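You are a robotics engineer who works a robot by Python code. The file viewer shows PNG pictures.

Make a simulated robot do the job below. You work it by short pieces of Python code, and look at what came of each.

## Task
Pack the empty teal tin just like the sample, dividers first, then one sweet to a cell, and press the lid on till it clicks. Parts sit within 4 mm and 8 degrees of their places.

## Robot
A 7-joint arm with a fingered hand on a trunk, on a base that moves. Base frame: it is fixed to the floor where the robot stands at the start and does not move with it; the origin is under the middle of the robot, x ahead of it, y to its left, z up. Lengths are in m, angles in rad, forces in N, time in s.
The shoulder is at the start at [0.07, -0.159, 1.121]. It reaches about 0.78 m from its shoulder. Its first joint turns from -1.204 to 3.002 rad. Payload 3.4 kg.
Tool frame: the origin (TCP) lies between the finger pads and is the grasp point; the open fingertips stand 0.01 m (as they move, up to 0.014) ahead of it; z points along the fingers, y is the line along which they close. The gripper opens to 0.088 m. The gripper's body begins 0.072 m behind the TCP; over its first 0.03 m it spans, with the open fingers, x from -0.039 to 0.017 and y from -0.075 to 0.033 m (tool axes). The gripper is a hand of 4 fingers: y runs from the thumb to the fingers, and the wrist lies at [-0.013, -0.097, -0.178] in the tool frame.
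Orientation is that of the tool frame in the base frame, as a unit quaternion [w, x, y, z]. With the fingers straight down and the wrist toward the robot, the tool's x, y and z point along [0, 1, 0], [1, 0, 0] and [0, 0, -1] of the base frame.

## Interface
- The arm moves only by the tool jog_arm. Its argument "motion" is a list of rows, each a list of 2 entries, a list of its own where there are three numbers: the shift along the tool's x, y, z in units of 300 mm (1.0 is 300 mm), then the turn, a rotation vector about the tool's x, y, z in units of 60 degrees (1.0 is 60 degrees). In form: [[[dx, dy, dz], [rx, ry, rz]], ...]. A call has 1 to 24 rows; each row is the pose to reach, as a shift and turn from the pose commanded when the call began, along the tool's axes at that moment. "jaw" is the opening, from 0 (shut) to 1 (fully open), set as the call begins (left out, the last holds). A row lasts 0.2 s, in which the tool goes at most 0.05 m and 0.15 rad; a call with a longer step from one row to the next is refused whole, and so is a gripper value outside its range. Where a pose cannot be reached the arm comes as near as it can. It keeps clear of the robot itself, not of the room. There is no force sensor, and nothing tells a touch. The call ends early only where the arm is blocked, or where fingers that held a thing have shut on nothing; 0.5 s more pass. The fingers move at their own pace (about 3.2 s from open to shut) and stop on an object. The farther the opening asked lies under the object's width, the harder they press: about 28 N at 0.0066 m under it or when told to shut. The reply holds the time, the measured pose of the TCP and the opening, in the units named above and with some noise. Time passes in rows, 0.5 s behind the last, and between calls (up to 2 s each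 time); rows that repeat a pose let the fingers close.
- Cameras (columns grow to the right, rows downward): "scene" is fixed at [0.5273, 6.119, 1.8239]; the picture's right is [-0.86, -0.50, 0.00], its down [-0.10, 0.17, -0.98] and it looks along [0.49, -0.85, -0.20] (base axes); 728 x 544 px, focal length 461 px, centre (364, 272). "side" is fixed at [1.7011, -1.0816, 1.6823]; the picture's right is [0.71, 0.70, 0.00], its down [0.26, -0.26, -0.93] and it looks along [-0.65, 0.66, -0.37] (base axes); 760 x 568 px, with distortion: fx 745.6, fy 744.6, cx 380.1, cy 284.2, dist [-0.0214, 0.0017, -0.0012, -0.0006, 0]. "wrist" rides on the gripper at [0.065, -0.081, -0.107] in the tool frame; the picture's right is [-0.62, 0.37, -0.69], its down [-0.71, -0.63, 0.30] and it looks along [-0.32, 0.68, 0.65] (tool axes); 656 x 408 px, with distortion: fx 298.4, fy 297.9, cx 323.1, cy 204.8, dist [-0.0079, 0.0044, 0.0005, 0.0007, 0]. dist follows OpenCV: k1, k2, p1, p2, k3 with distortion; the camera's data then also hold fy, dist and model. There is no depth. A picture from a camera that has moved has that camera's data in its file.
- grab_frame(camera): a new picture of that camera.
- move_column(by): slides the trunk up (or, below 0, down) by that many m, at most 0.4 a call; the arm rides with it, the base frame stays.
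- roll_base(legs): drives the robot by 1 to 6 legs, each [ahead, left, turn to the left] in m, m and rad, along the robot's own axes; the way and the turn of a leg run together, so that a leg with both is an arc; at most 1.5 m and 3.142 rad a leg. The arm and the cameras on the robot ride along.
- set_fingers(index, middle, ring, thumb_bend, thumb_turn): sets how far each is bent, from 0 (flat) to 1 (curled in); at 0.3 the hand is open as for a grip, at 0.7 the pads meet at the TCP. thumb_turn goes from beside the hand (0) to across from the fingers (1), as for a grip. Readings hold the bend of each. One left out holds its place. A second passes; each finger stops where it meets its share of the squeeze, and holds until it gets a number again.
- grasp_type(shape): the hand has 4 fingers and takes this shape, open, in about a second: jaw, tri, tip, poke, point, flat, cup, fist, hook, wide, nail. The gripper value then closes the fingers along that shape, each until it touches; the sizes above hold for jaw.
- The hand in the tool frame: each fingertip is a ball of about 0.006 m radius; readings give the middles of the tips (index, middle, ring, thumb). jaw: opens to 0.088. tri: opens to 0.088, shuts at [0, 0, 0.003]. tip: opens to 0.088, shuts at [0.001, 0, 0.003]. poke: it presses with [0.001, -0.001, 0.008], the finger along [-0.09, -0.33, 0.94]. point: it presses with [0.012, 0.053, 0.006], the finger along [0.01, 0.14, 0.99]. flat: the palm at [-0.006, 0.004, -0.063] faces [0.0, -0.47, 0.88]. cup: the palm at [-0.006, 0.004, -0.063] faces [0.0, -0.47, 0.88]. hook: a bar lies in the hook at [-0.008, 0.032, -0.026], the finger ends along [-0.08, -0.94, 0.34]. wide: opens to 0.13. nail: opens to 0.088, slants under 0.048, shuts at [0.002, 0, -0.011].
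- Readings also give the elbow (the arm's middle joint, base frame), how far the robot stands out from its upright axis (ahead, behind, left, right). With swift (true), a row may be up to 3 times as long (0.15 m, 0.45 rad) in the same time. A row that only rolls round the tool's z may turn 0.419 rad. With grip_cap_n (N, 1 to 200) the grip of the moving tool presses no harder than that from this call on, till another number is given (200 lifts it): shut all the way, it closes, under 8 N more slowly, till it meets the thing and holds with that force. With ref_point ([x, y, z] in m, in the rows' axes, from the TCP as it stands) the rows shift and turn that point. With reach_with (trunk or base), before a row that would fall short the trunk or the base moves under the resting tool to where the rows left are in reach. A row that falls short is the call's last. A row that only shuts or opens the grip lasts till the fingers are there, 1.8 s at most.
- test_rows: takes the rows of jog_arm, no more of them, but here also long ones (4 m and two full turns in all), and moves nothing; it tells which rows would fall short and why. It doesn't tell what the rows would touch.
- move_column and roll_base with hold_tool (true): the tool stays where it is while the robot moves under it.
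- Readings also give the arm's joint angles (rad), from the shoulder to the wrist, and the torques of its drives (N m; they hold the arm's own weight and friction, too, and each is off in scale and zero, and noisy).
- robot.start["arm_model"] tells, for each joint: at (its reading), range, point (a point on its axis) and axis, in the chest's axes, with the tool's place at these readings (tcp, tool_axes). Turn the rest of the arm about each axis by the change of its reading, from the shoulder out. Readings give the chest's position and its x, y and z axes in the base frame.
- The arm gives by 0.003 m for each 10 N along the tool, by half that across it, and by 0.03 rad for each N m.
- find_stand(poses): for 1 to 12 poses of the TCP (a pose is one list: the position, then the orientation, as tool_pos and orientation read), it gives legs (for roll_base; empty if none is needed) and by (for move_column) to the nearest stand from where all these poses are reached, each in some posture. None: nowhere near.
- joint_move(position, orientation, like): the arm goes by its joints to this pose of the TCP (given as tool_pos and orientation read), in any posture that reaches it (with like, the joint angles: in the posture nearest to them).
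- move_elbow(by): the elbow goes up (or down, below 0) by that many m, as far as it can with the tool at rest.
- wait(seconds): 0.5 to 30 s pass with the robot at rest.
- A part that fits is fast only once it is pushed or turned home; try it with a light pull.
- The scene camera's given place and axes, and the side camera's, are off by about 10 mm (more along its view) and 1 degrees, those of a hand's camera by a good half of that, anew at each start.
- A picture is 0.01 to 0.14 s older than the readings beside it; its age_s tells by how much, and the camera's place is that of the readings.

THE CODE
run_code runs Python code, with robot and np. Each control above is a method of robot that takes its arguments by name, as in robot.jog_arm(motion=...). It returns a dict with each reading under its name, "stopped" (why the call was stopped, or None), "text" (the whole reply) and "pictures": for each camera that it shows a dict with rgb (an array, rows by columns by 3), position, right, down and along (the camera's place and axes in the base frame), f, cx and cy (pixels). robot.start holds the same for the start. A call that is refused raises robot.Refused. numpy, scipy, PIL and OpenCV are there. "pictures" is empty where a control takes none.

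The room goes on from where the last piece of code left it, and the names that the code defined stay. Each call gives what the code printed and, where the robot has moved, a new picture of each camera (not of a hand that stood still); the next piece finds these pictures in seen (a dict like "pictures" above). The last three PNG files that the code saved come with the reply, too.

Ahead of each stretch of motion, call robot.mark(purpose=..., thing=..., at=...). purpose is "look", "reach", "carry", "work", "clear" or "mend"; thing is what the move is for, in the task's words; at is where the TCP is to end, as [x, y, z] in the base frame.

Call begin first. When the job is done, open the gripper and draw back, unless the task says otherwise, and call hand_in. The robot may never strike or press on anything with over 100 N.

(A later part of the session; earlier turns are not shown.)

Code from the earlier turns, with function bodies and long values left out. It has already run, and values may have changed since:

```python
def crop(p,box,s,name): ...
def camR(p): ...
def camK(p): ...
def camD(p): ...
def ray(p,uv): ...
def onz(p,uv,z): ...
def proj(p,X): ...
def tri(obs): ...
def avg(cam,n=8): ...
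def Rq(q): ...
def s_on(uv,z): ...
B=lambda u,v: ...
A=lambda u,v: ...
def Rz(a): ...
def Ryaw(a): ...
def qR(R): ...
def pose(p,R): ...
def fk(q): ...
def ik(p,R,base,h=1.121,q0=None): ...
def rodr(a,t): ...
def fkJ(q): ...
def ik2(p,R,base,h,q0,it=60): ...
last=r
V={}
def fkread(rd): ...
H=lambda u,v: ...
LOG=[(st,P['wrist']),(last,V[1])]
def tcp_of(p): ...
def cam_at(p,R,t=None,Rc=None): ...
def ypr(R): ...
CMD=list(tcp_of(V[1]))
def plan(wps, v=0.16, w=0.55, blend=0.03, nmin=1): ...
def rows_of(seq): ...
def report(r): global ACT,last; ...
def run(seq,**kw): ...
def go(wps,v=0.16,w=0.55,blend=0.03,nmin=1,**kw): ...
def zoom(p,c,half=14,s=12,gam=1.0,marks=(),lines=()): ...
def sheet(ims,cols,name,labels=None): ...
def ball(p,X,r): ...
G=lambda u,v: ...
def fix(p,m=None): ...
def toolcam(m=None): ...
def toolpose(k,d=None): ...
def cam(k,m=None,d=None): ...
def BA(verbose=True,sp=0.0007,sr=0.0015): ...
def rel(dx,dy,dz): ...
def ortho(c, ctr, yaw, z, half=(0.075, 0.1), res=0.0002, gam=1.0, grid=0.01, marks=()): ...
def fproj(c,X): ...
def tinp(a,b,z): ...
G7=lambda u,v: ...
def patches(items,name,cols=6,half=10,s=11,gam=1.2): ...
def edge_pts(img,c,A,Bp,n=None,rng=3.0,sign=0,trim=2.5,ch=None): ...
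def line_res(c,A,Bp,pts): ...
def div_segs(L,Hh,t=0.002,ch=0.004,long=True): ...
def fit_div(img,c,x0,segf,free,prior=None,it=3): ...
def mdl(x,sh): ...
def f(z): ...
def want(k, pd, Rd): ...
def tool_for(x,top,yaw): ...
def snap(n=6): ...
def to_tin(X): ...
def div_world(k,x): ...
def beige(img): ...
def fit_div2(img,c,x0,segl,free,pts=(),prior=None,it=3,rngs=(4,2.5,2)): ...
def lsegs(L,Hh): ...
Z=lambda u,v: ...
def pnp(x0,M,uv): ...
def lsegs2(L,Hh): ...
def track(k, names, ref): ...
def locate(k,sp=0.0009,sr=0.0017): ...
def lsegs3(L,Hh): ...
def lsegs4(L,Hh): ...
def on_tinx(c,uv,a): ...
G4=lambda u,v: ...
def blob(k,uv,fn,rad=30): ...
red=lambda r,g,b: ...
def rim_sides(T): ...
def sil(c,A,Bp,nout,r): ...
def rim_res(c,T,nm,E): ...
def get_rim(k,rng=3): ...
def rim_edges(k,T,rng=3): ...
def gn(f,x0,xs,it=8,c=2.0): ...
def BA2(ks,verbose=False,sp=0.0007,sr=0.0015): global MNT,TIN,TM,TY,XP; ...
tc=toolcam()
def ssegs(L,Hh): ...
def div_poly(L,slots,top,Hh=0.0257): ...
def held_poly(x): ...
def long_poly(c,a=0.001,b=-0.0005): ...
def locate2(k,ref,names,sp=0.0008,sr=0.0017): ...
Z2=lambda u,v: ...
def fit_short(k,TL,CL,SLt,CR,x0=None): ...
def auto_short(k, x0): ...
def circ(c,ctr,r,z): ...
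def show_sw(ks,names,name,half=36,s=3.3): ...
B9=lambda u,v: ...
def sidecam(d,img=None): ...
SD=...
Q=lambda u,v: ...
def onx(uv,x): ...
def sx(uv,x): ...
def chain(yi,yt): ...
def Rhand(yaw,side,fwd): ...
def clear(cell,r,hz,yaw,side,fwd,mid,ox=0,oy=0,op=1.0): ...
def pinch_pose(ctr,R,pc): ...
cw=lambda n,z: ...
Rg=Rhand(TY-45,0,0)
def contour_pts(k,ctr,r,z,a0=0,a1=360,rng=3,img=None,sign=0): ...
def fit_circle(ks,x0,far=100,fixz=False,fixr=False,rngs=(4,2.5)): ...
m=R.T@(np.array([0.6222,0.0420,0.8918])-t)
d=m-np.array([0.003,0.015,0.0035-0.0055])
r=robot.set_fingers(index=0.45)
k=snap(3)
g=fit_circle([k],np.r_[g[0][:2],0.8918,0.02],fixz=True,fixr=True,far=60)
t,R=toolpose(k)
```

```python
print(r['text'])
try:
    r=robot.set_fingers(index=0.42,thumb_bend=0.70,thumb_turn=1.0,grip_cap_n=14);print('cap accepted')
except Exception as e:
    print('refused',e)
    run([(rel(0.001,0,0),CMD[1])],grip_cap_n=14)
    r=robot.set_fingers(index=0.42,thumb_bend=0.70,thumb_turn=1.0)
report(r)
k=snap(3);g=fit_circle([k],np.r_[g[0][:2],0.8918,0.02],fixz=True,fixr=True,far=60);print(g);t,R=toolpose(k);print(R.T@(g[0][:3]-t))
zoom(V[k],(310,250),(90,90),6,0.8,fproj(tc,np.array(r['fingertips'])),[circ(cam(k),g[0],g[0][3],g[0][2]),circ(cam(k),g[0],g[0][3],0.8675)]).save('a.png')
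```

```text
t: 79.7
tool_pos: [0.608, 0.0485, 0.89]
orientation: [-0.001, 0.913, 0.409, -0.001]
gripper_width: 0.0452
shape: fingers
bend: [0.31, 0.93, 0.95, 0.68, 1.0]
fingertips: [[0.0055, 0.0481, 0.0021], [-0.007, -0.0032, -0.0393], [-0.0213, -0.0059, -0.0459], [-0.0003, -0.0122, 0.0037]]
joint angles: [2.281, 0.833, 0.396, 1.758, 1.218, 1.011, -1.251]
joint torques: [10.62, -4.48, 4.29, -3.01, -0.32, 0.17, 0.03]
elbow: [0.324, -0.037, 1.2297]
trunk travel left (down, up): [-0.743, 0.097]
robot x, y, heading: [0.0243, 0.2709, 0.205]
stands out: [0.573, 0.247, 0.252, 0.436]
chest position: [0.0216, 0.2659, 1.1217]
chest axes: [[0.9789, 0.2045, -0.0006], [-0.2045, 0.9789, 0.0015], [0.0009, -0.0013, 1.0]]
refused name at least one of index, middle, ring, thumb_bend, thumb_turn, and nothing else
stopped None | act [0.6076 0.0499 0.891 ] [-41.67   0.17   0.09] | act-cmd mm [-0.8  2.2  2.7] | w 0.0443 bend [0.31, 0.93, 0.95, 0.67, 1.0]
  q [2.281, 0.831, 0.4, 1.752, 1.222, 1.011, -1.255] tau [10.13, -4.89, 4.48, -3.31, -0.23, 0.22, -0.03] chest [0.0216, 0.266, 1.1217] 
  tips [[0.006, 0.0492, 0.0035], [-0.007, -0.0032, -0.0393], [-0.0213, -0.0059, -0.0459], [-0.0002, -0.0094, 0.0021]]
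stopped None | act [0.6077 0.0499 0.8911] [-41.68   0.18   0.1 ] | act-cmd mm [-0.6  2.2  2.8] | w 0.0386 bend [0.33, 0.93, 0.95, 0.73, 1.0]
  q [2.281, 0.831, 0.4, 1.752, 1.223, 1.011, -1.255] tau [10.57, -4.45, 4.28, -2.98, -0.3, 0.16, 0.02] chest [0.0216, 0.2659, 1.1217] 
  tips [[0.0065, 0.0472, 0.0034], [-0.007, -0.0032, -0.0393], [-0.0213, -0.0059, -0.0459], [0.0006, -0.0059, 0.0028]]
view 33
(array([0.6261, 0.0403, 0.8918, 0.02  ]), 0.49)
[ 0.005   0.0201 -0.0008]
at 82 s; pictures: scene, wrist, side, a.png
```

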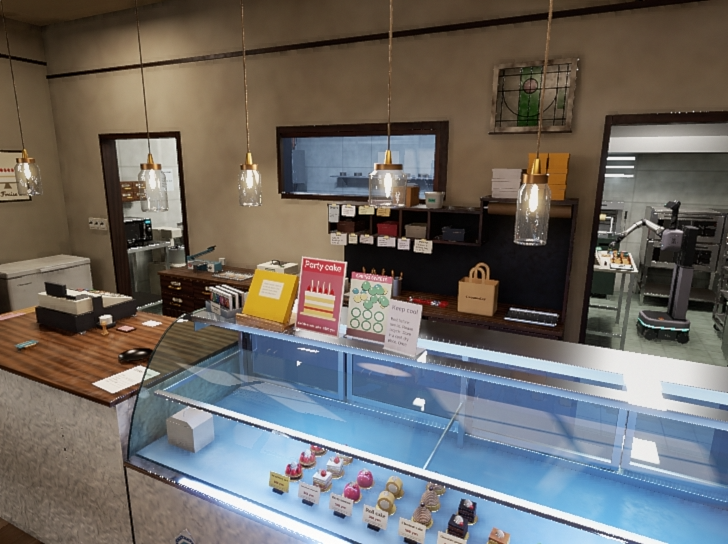

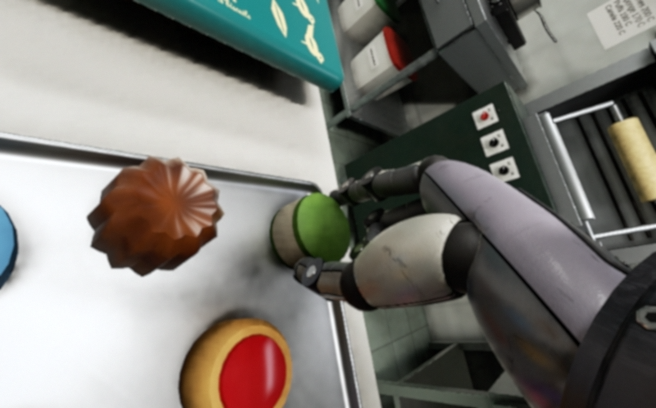

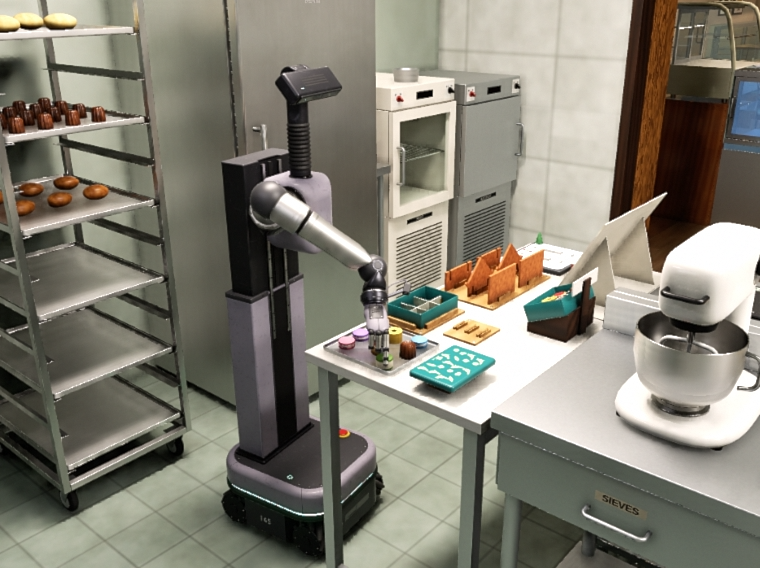

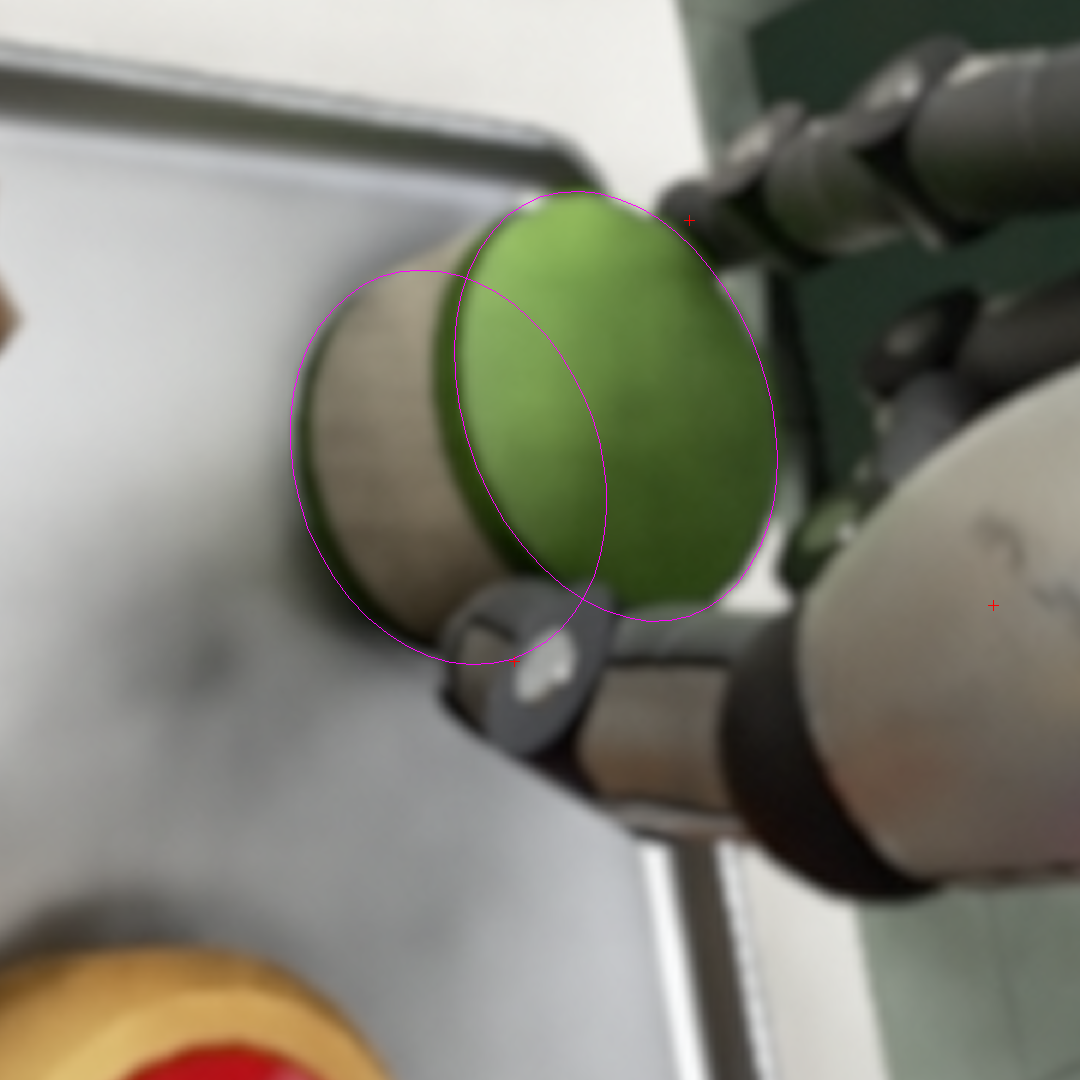

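```python
robot.mark(purpose='carry',thing='green sweet',at=pinch_pose(cw('green',0.893),Rg,(0.004,0.02,0.003))[0].tolist())
go([(CMD[0]+(0,0,0.03),CMD[1])],v=0.06)
k=snap(3);Sx=avg('side',4)
zoom(V[k],(310,250),(90,90),6,0.8,fproj(tc,np.array(last['fingertips']))).save('a.png');crop(Sx,(330,280,470,380),8,'b.png')
```

```text
stopped None | act [0.6085 0.0488 0.9184] [-41.71   0.39   0.15] | act-cmd mm [0.2 1.1 0.2] | w 0.0289 bend [0.42, 0.93, 0.95, 0.69, 1.0]
  q [2.354, 0.841, 0.401, 1.768, 1.274, 1.051, -1.314] tau [10.62, -4.9, 4.5, -3.05, -0.31, 0.15, 0.01] chest [0.0216, 0.266, 1.1217] 
  tips [[0.005, 0.0374, 0.0035], [-0.007, -0.0032, -0.0393], [-0.0213, -0.0059, -0.0459], [-0.0002, -0.0075, 0.0018]]
view 34
at 83 s; pictures: scene, wrist, side, a.png, b.png
```

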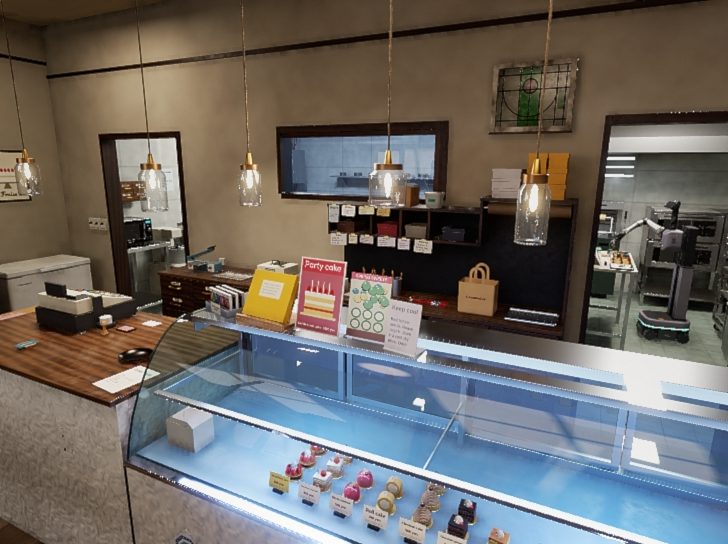

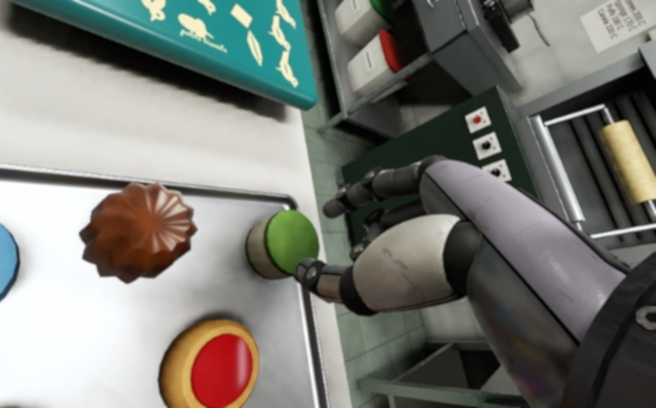

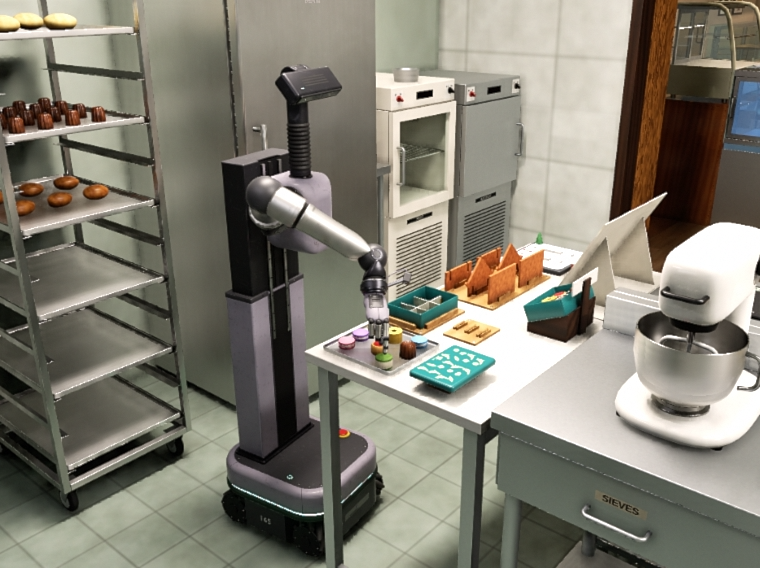

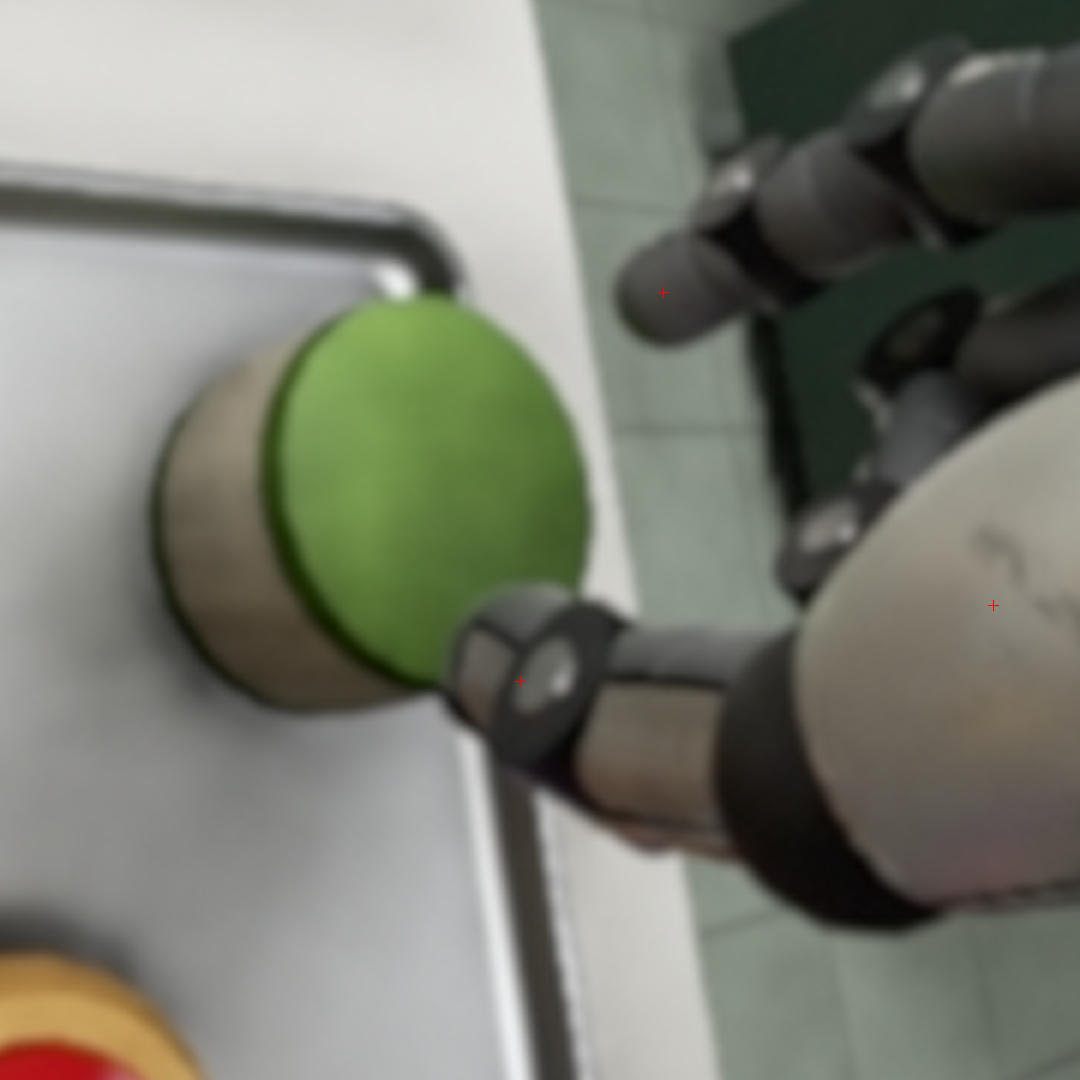

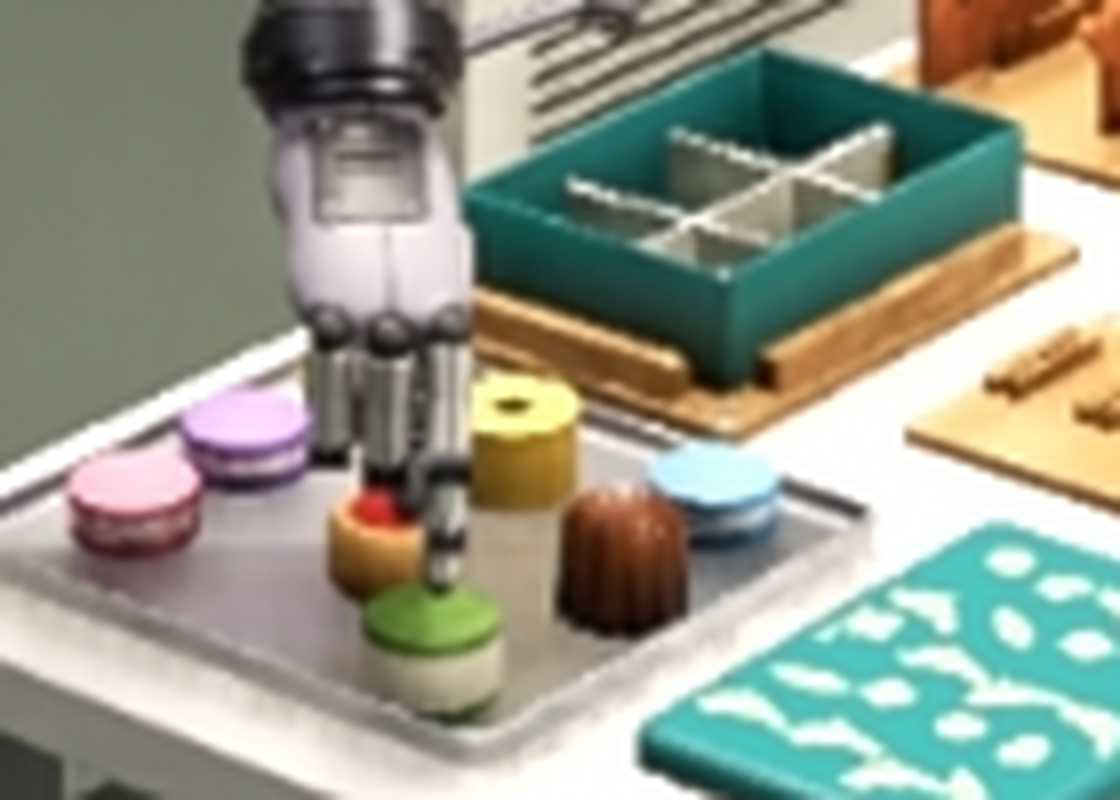

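```python
def wv(k):
    rd=[r for r,p in LOG if np.allclose(p['position'],V[k]['position'],atol=1e-5)][-1];t,R=toolpose(k);return np.array(rd['fingertips'])@R.T+t
print(wv(30)[[0,3]],wv(33)[[0,3]])
print('corner',tri([(cam(1),H(471,495)),(cam(29),G4(782,595)),(cam(24),G4(688,25)),(sidecam(SD),np.array((330+490/8,280+742/8)))]))
print('corner2',tri([(cam(1),H(268,246)),(cam(2),G(1005,801)),(cam(24),G4(322,92)),(cam(16),G4(505,20))]))
g=fit_circle([34],np.r_[0.626,0.0403,0.8918,0.02],fixz=True,fixr=True,far=70);print(g)
sheet([ortho(cam(k),(0.63,0.035),0,0.877,(0.05,0.05),0.00022,0.8) for k in (1,29,30,33,34,24)],3,'a.png',[1,29,30,33,34,24])
```

```text
[[0.6488 0.0203 0.8871]
 [0.5898 0.0696 0.8867]] [[0.6473 0.0233 0.8875]
 [0.6037 0.0542 0.8883]]
corner (array([0.6637, 0.0209, 0.8707]), [array([ 2.0686, -0.9621]), array([-2.0773,  1.4676]), array([-1.3783,  0.269 ]), array([-1.112 , -0.5633])])
corner2 (array([0.6495, 0.2122, 0.8727]), [array([ 2.2071, -0.39  ]), array([-0.0156, -1.2057]), array([1.4594, 1.5252]), array([1.1964, 2.7753])])
(array([0.6253, 0.0389, 0.8918, 0.02  ]), 0.36)
at 83 s; pictures: a.png
```

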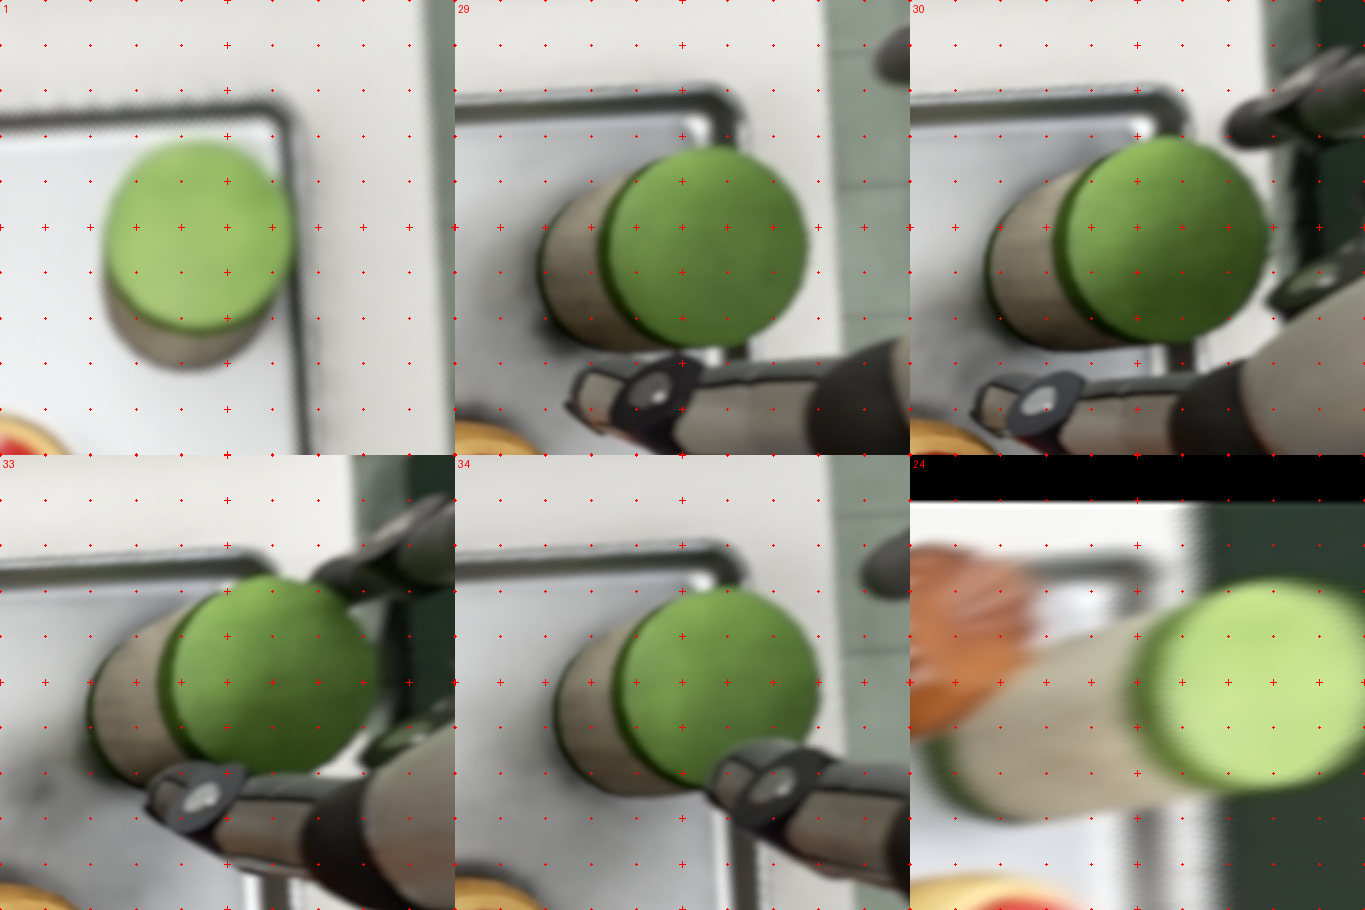

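```python
gc=np.array([0.6256,0.0396,0.8918]);R2=Rhand(-22,0,0)
pg,_=pinch_pose(gc-(0,0,0.0065),R2,(0.003,0.0135,0.003))
robot.mark(purpose='mend',thing='green sweet',at=pg.tolist())
r=robot.set_fingers(index=0.35,thumb_bend=0.58,thumb_turn=1.0);report(r)
go([(pg+(0,0,0.016),R2)],v=0.05,w=0.4)
k=snap(3);g=fit_circle([k],np.r_[gc,0.02],fixz=True,fixr=True,far=70);print(g);t,R=toolpose(k);m=R.T@(g[0][:3]-t);print(m)
zoom(V[k],(310,250),(90,90),6,0.8,fproj(tc,np.array(last['fingertips'])),[circ(cam(k),g[0],g[0][3],g[0][2]),circ(cam(k),g[0],g[0][3],0.8675)]).save('a.png')
```

```text
stopped None | act [0.6085 0.0488 0.9183] [-41.69   0.39   0.12] | act-cmd mm [0.2 1.1 0. ] | w 0.0512 bend [0.33, 0.93, 0.95, 0.52, 1.0]
  q [2.354, 0.84, 0.4, 1.766, 1.272, 1.051, -1.314] tau [10.42, -4.77, 4.4, -3.16, -0.31, 0.12, 0.01] chest [0.0216, 0.2659, 1.1217] 
  tips [[0.0043, 0.0455, 0.0038], [-0.007, -0.0032, -0.0393], [-0.0213, -0.0059, -0.0459], [-0.0008, -0.0207, 0.0025]]
stopped None | act [0.6123 0.0398 0.9042] [-22.17   0.22   0.22] | act-cmd mm [ 0.3 -0.2  2. ] | w 0.0532 bend [0.32, 0.93, 0.95, 0.47, 1.0]
  q [2.389, 0.97, 0.349, 1.789, 1.164, 0.829, -1.625] tau [9.23, -5.3, 4.66, -2.84, -0.34, -0.05, 0.03] chest [0.0208, 0.2662, 1.1212] 
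  tips [[0.0052, 0.0474, 0.0029], [-0.007, -0.0032, -0.0393], [-0.0213, -0.0059, -0.0459], [-0.0008, -0.0207, 0.0025]]
view 35
(array([0.6257, 0.0383, 0.8918, 0.02  ]), 0.22)
[0.0036 0.013  0.0123]
at 86 s; pictures: scene, wrist, side, a.png
```

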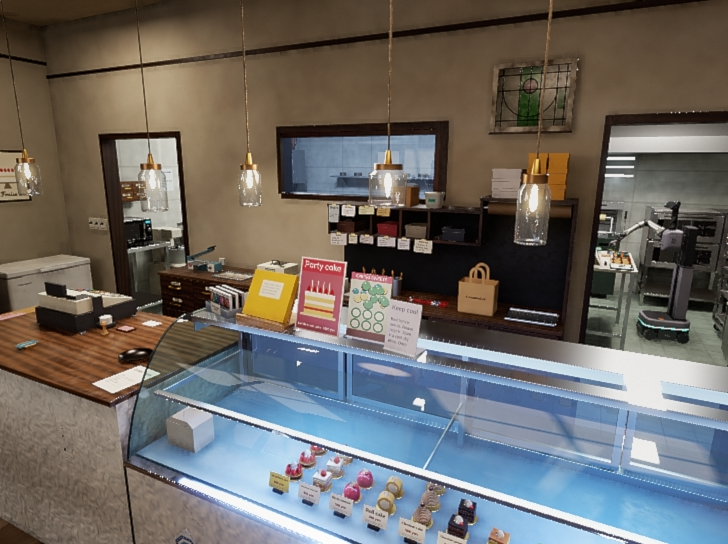

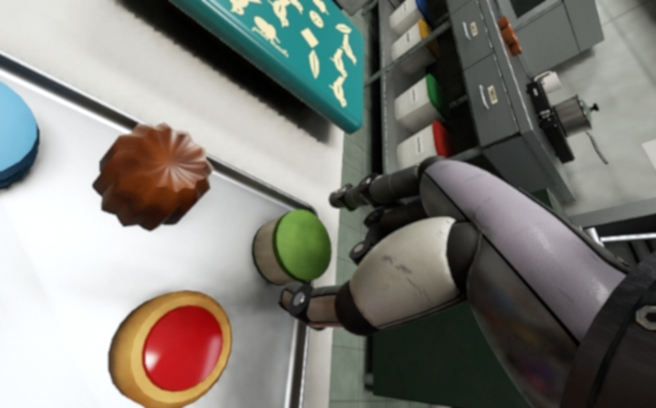

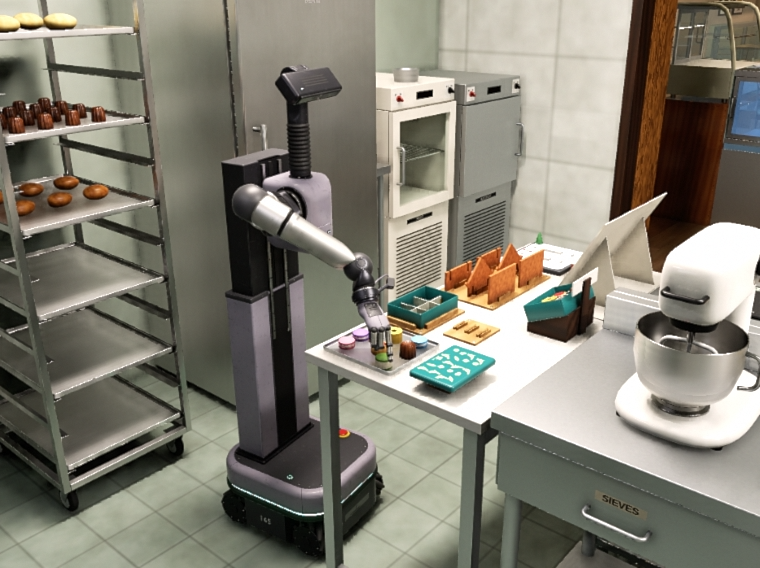

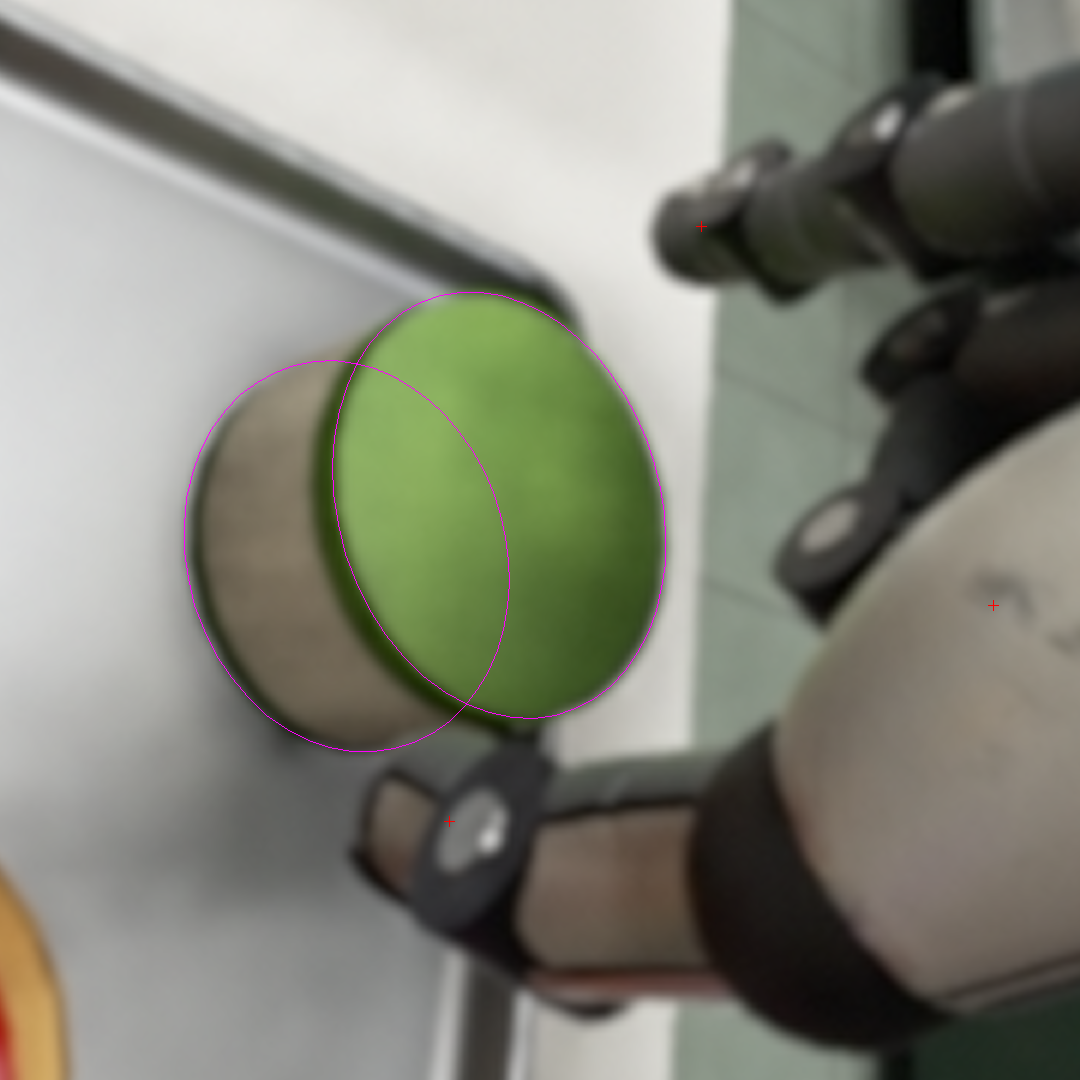

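```python
d=m-np.array([0.003,0.0135,0.003-0.007]);print(d)
go([(rel(*d)-(0,0.001,0),CMD[1])],v=0.04)
r=robot.set_fingers(index=0.52,thumb_bend=0.68,thumb_turn=1.0);report(r)
k=snap(3);g=fit_circle([k],np.r_[g[0][:2],0.8918,0.02],fixz=True,fixr=True,far=60);print(g);t,R=toolpose(k);print(R.T@(g[0][:3]-t));Sx=avg('side',4)
zoom(V[k],(310,250),(90,90),6,0.8,fproj(tc,np.array(last['fingertips'])),[circ(cam(k),g[0],g[0][3],g[0][2]),circ(cam(k),g[0],g[0][3],0.8675)]).save('a.png')
zoom(Sx,(382,345),30,15,0.8,fproj(sidecam(SD),wv(k))).save('b.png')
```

```text
[ 0.0006 -0.0005  0.0163]
stopped None | act [0.612  0.0409 0.8885] [-22.1    0.18   0.14] | act-cmd mm [0.2 1.  2.6] | w 0.0508 bend [0.35, 0.93, 0.95, 0.47, 1.0]
  q [2.342, 0.962, 0.349, 1.784, 1.122, 0.806, -1.576] tau [9.66, -5.7, 4.64, -2.79, -0.27, 0.05, 0.03] chest [0.0209, 0.2662, 1.1212] 
  tips [[0.0061, 0.0445, 0.0036], [-0.007, -0.0032, -0.0393], [-0.0213, -0.0059, -0.0459], [-0.0008, -0.0207, 0.0025]]
stopped None | act [0.6119 0.0408 0.8885] [-22.11   0.18   0.14] | act-cmd mm [0.2 0.9 2.6] | w 0.0284 bend [0.4, 0.93, 0.95, 0.7, 1.0]
  q [2.342, 0.962, 0.349, 1.784, 1.122, 0.806, -1.576] tau [9.79, -5.6, 4.76, -2.77, -0.28, 0.03, 0.04] chest [0.0209, 0.2662, 1.1212] 
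  tips [[0.0054, 0.0382, 0.0049], [-0.007, -0.0032, -0.0393], [-0.0213, -0.0059, -0.0459], [0.001, -0.0048, 0.0013]]
view 36
(array([0.6289, 0.0371, 0.8918, 0.02  ]), 0.77)
[ 0.003   0.017  -0.0033]
at 89 s; pictures: scene, wrist, side, a.png, b.png
```

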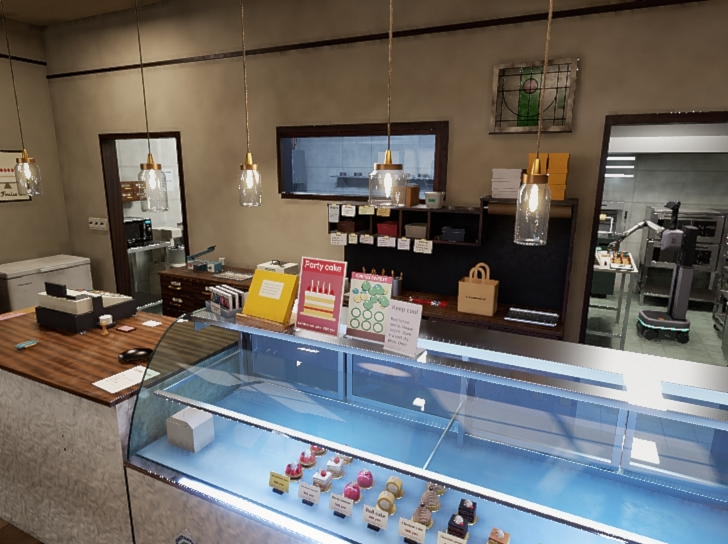

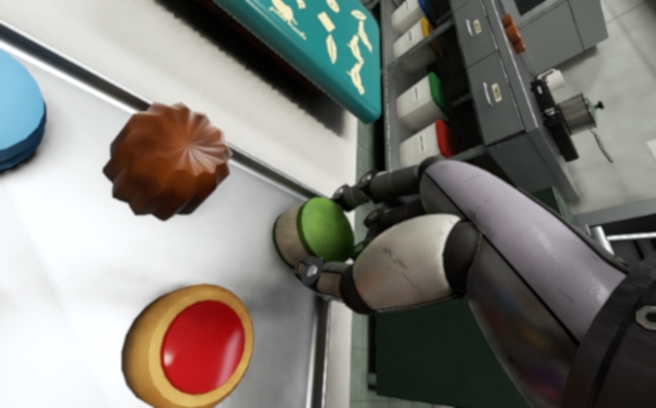

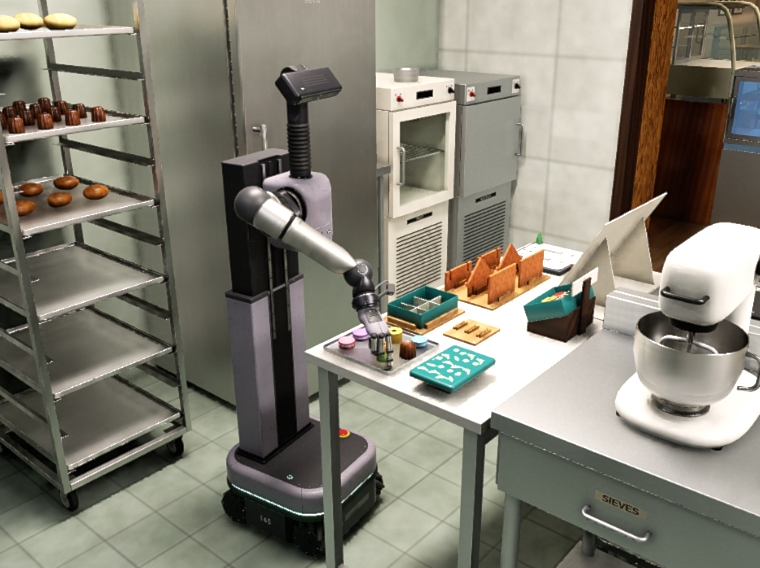

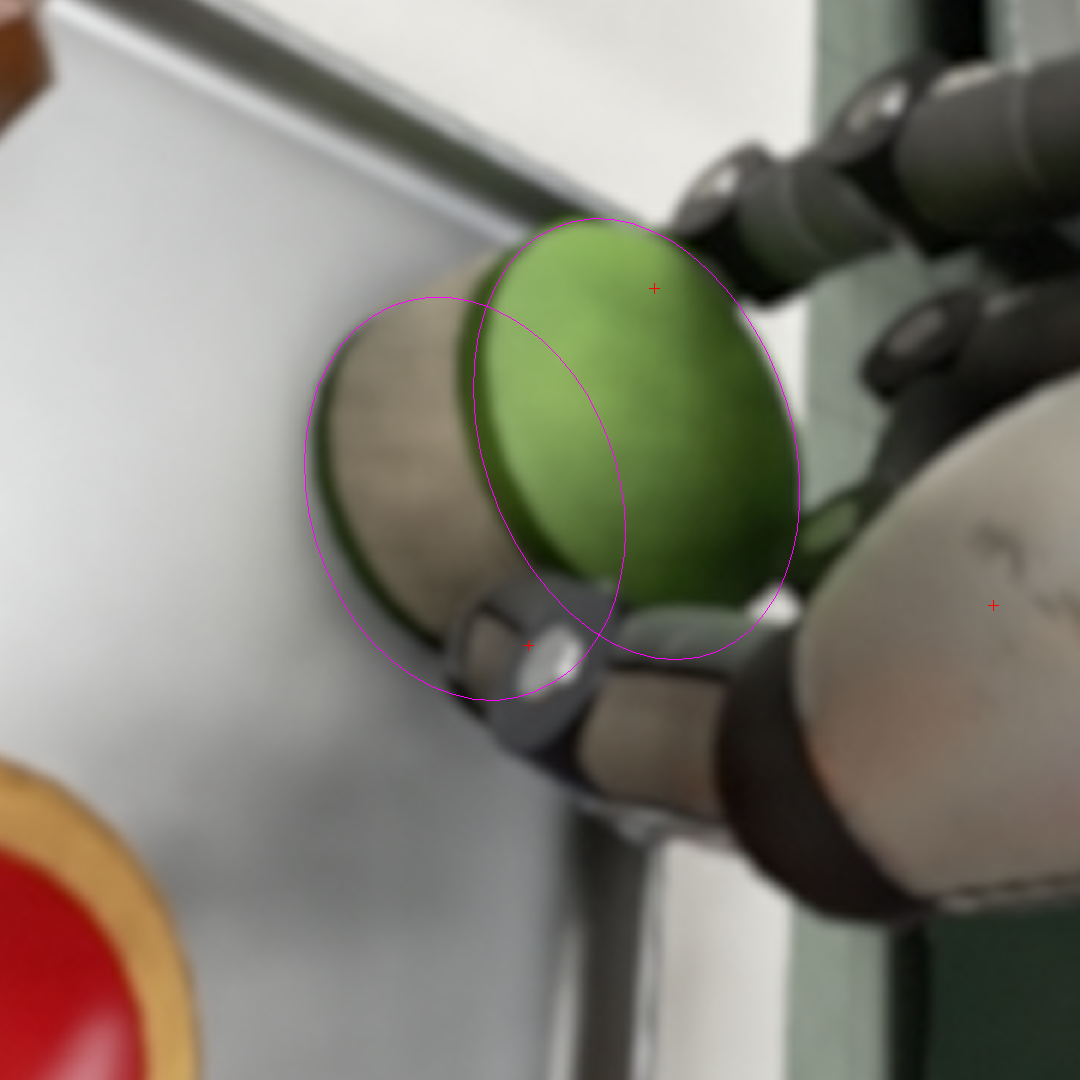

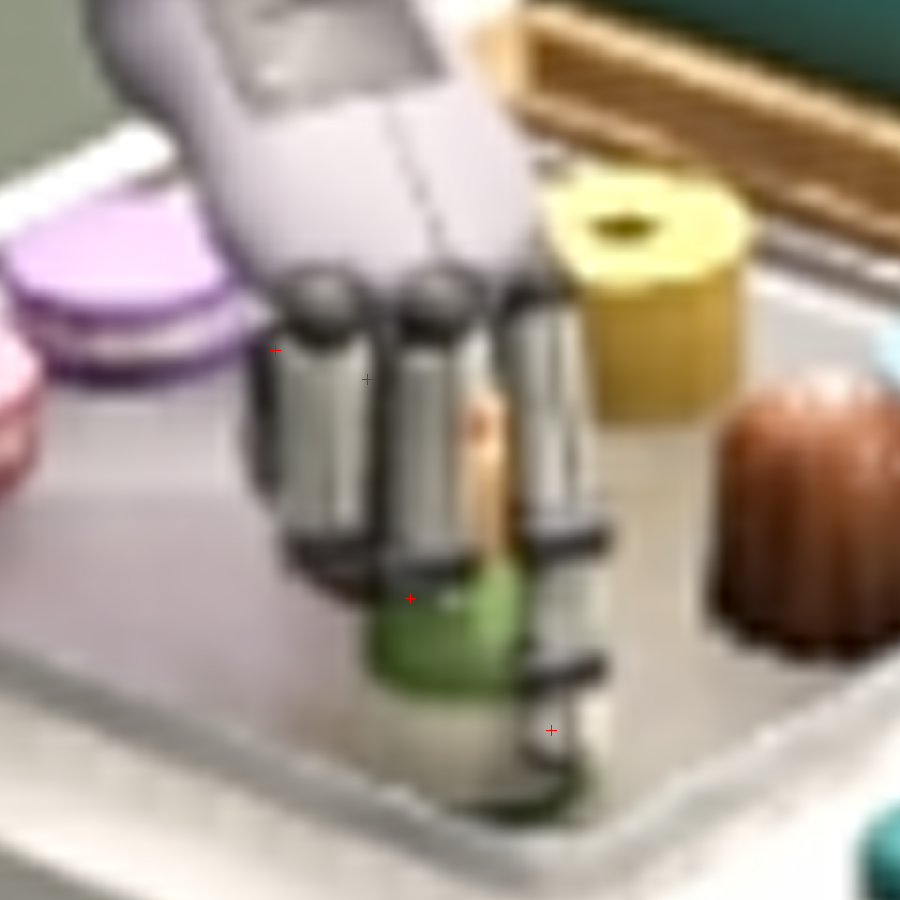

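```python
def sep(r=None):
    f=np.array((r or last)['fingertips']);return np.linalg.norm(f[0]-f[3]),(f[0]+f[3])/2
s0,pc=sep();print(s0,pc)
pe,Re=pinch_pose(cw('green',0.938),Rg,pc)
robot.mark(purpose='carry',thing='green sweet',at=(pe-(0,0,0.047)).tolist())
go([(CMD[0]+(0,0,0.022),CMD[1])],v=0.06)
k=snap(3);s1_,pc=sep();print(s1_,pc)
ims=[zoom(V[k],(310,250),(90,90),3.6,0.8)]
if s1_>0.039:
    pe,Re=pinch_pose(cw('green',0.938),Rg,pc);p0=CMD[0]
    go([(np.r_[p0[:2],0.952],CMD[1]),(np.r_[pe[:2],0.952],Re),(pe,Re)],v=0.14,blend=0.018)
    k=snap();Sx=avg('side',4);print(sep());crop(V[k],(40,0,480,408),3,'b.png');crop(Sx,(370,240,490,340),9,'c.png')
ims[0].save('a.png')
```

```text
0.04337418587132212 [0.0032 0.0167 0.0031]
stopped None | act [0.6114 0.0412 0.9105] [-22.06   0.17   0.22] | act-cmd mm [-0.3  1.4  2.6] | w 0.0264 bend [0.41, 0.93, 0.95, 0.71, 1.0]
  q [2.416, 0.97, 0.34, 1.796, 1.182, 0.838, -1.639] tau [9.47, -6.24, 5.0, -2.57, -0.34, 0.08, 0.07] chest [0.0209, 0.2662, 1.1212] 
  tips [[0.0067, 0.0359, 0.0046], [-0.007, -0.0032, -0.0393], [-0.0213, -0.0059, -0.0459], [0.001, -0.0048, 0.0013]]
view 37
0.0412294797444741 [0.0039 0.0156 0.0029]
stopped None | act [0.5144 0.2812 0.9412] [-41.83   0.03   0.23] | act-cmd mm [-0.8  3.2  2.3] | w 0.0263 bend [0.41, 0.93, 0.95, 0.71, 1.0]
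  q [2.276, 0.312, 0.756, 1.916, 1.567, 1.307, -0.819] tau [10.81, -0.5, 3.45, -3.12, -0.37, 0.25, 0.06] chest [0.0205, 0.2667, 1.1211] 
  tips [[0.0067, 0.0359, 0.0046], [-0.007, -0.0032, -0.0393], [-0.0213, -0.0059, -0.0459], [0.0016, -0.0041, 0.0023]]
view 38
(np.float64(0.04038935503322627), array([0.0042, 0.0159, 0.0034]))
at 94 s; pictures: scene, wrist, side, b.png, c.png, a.png
```

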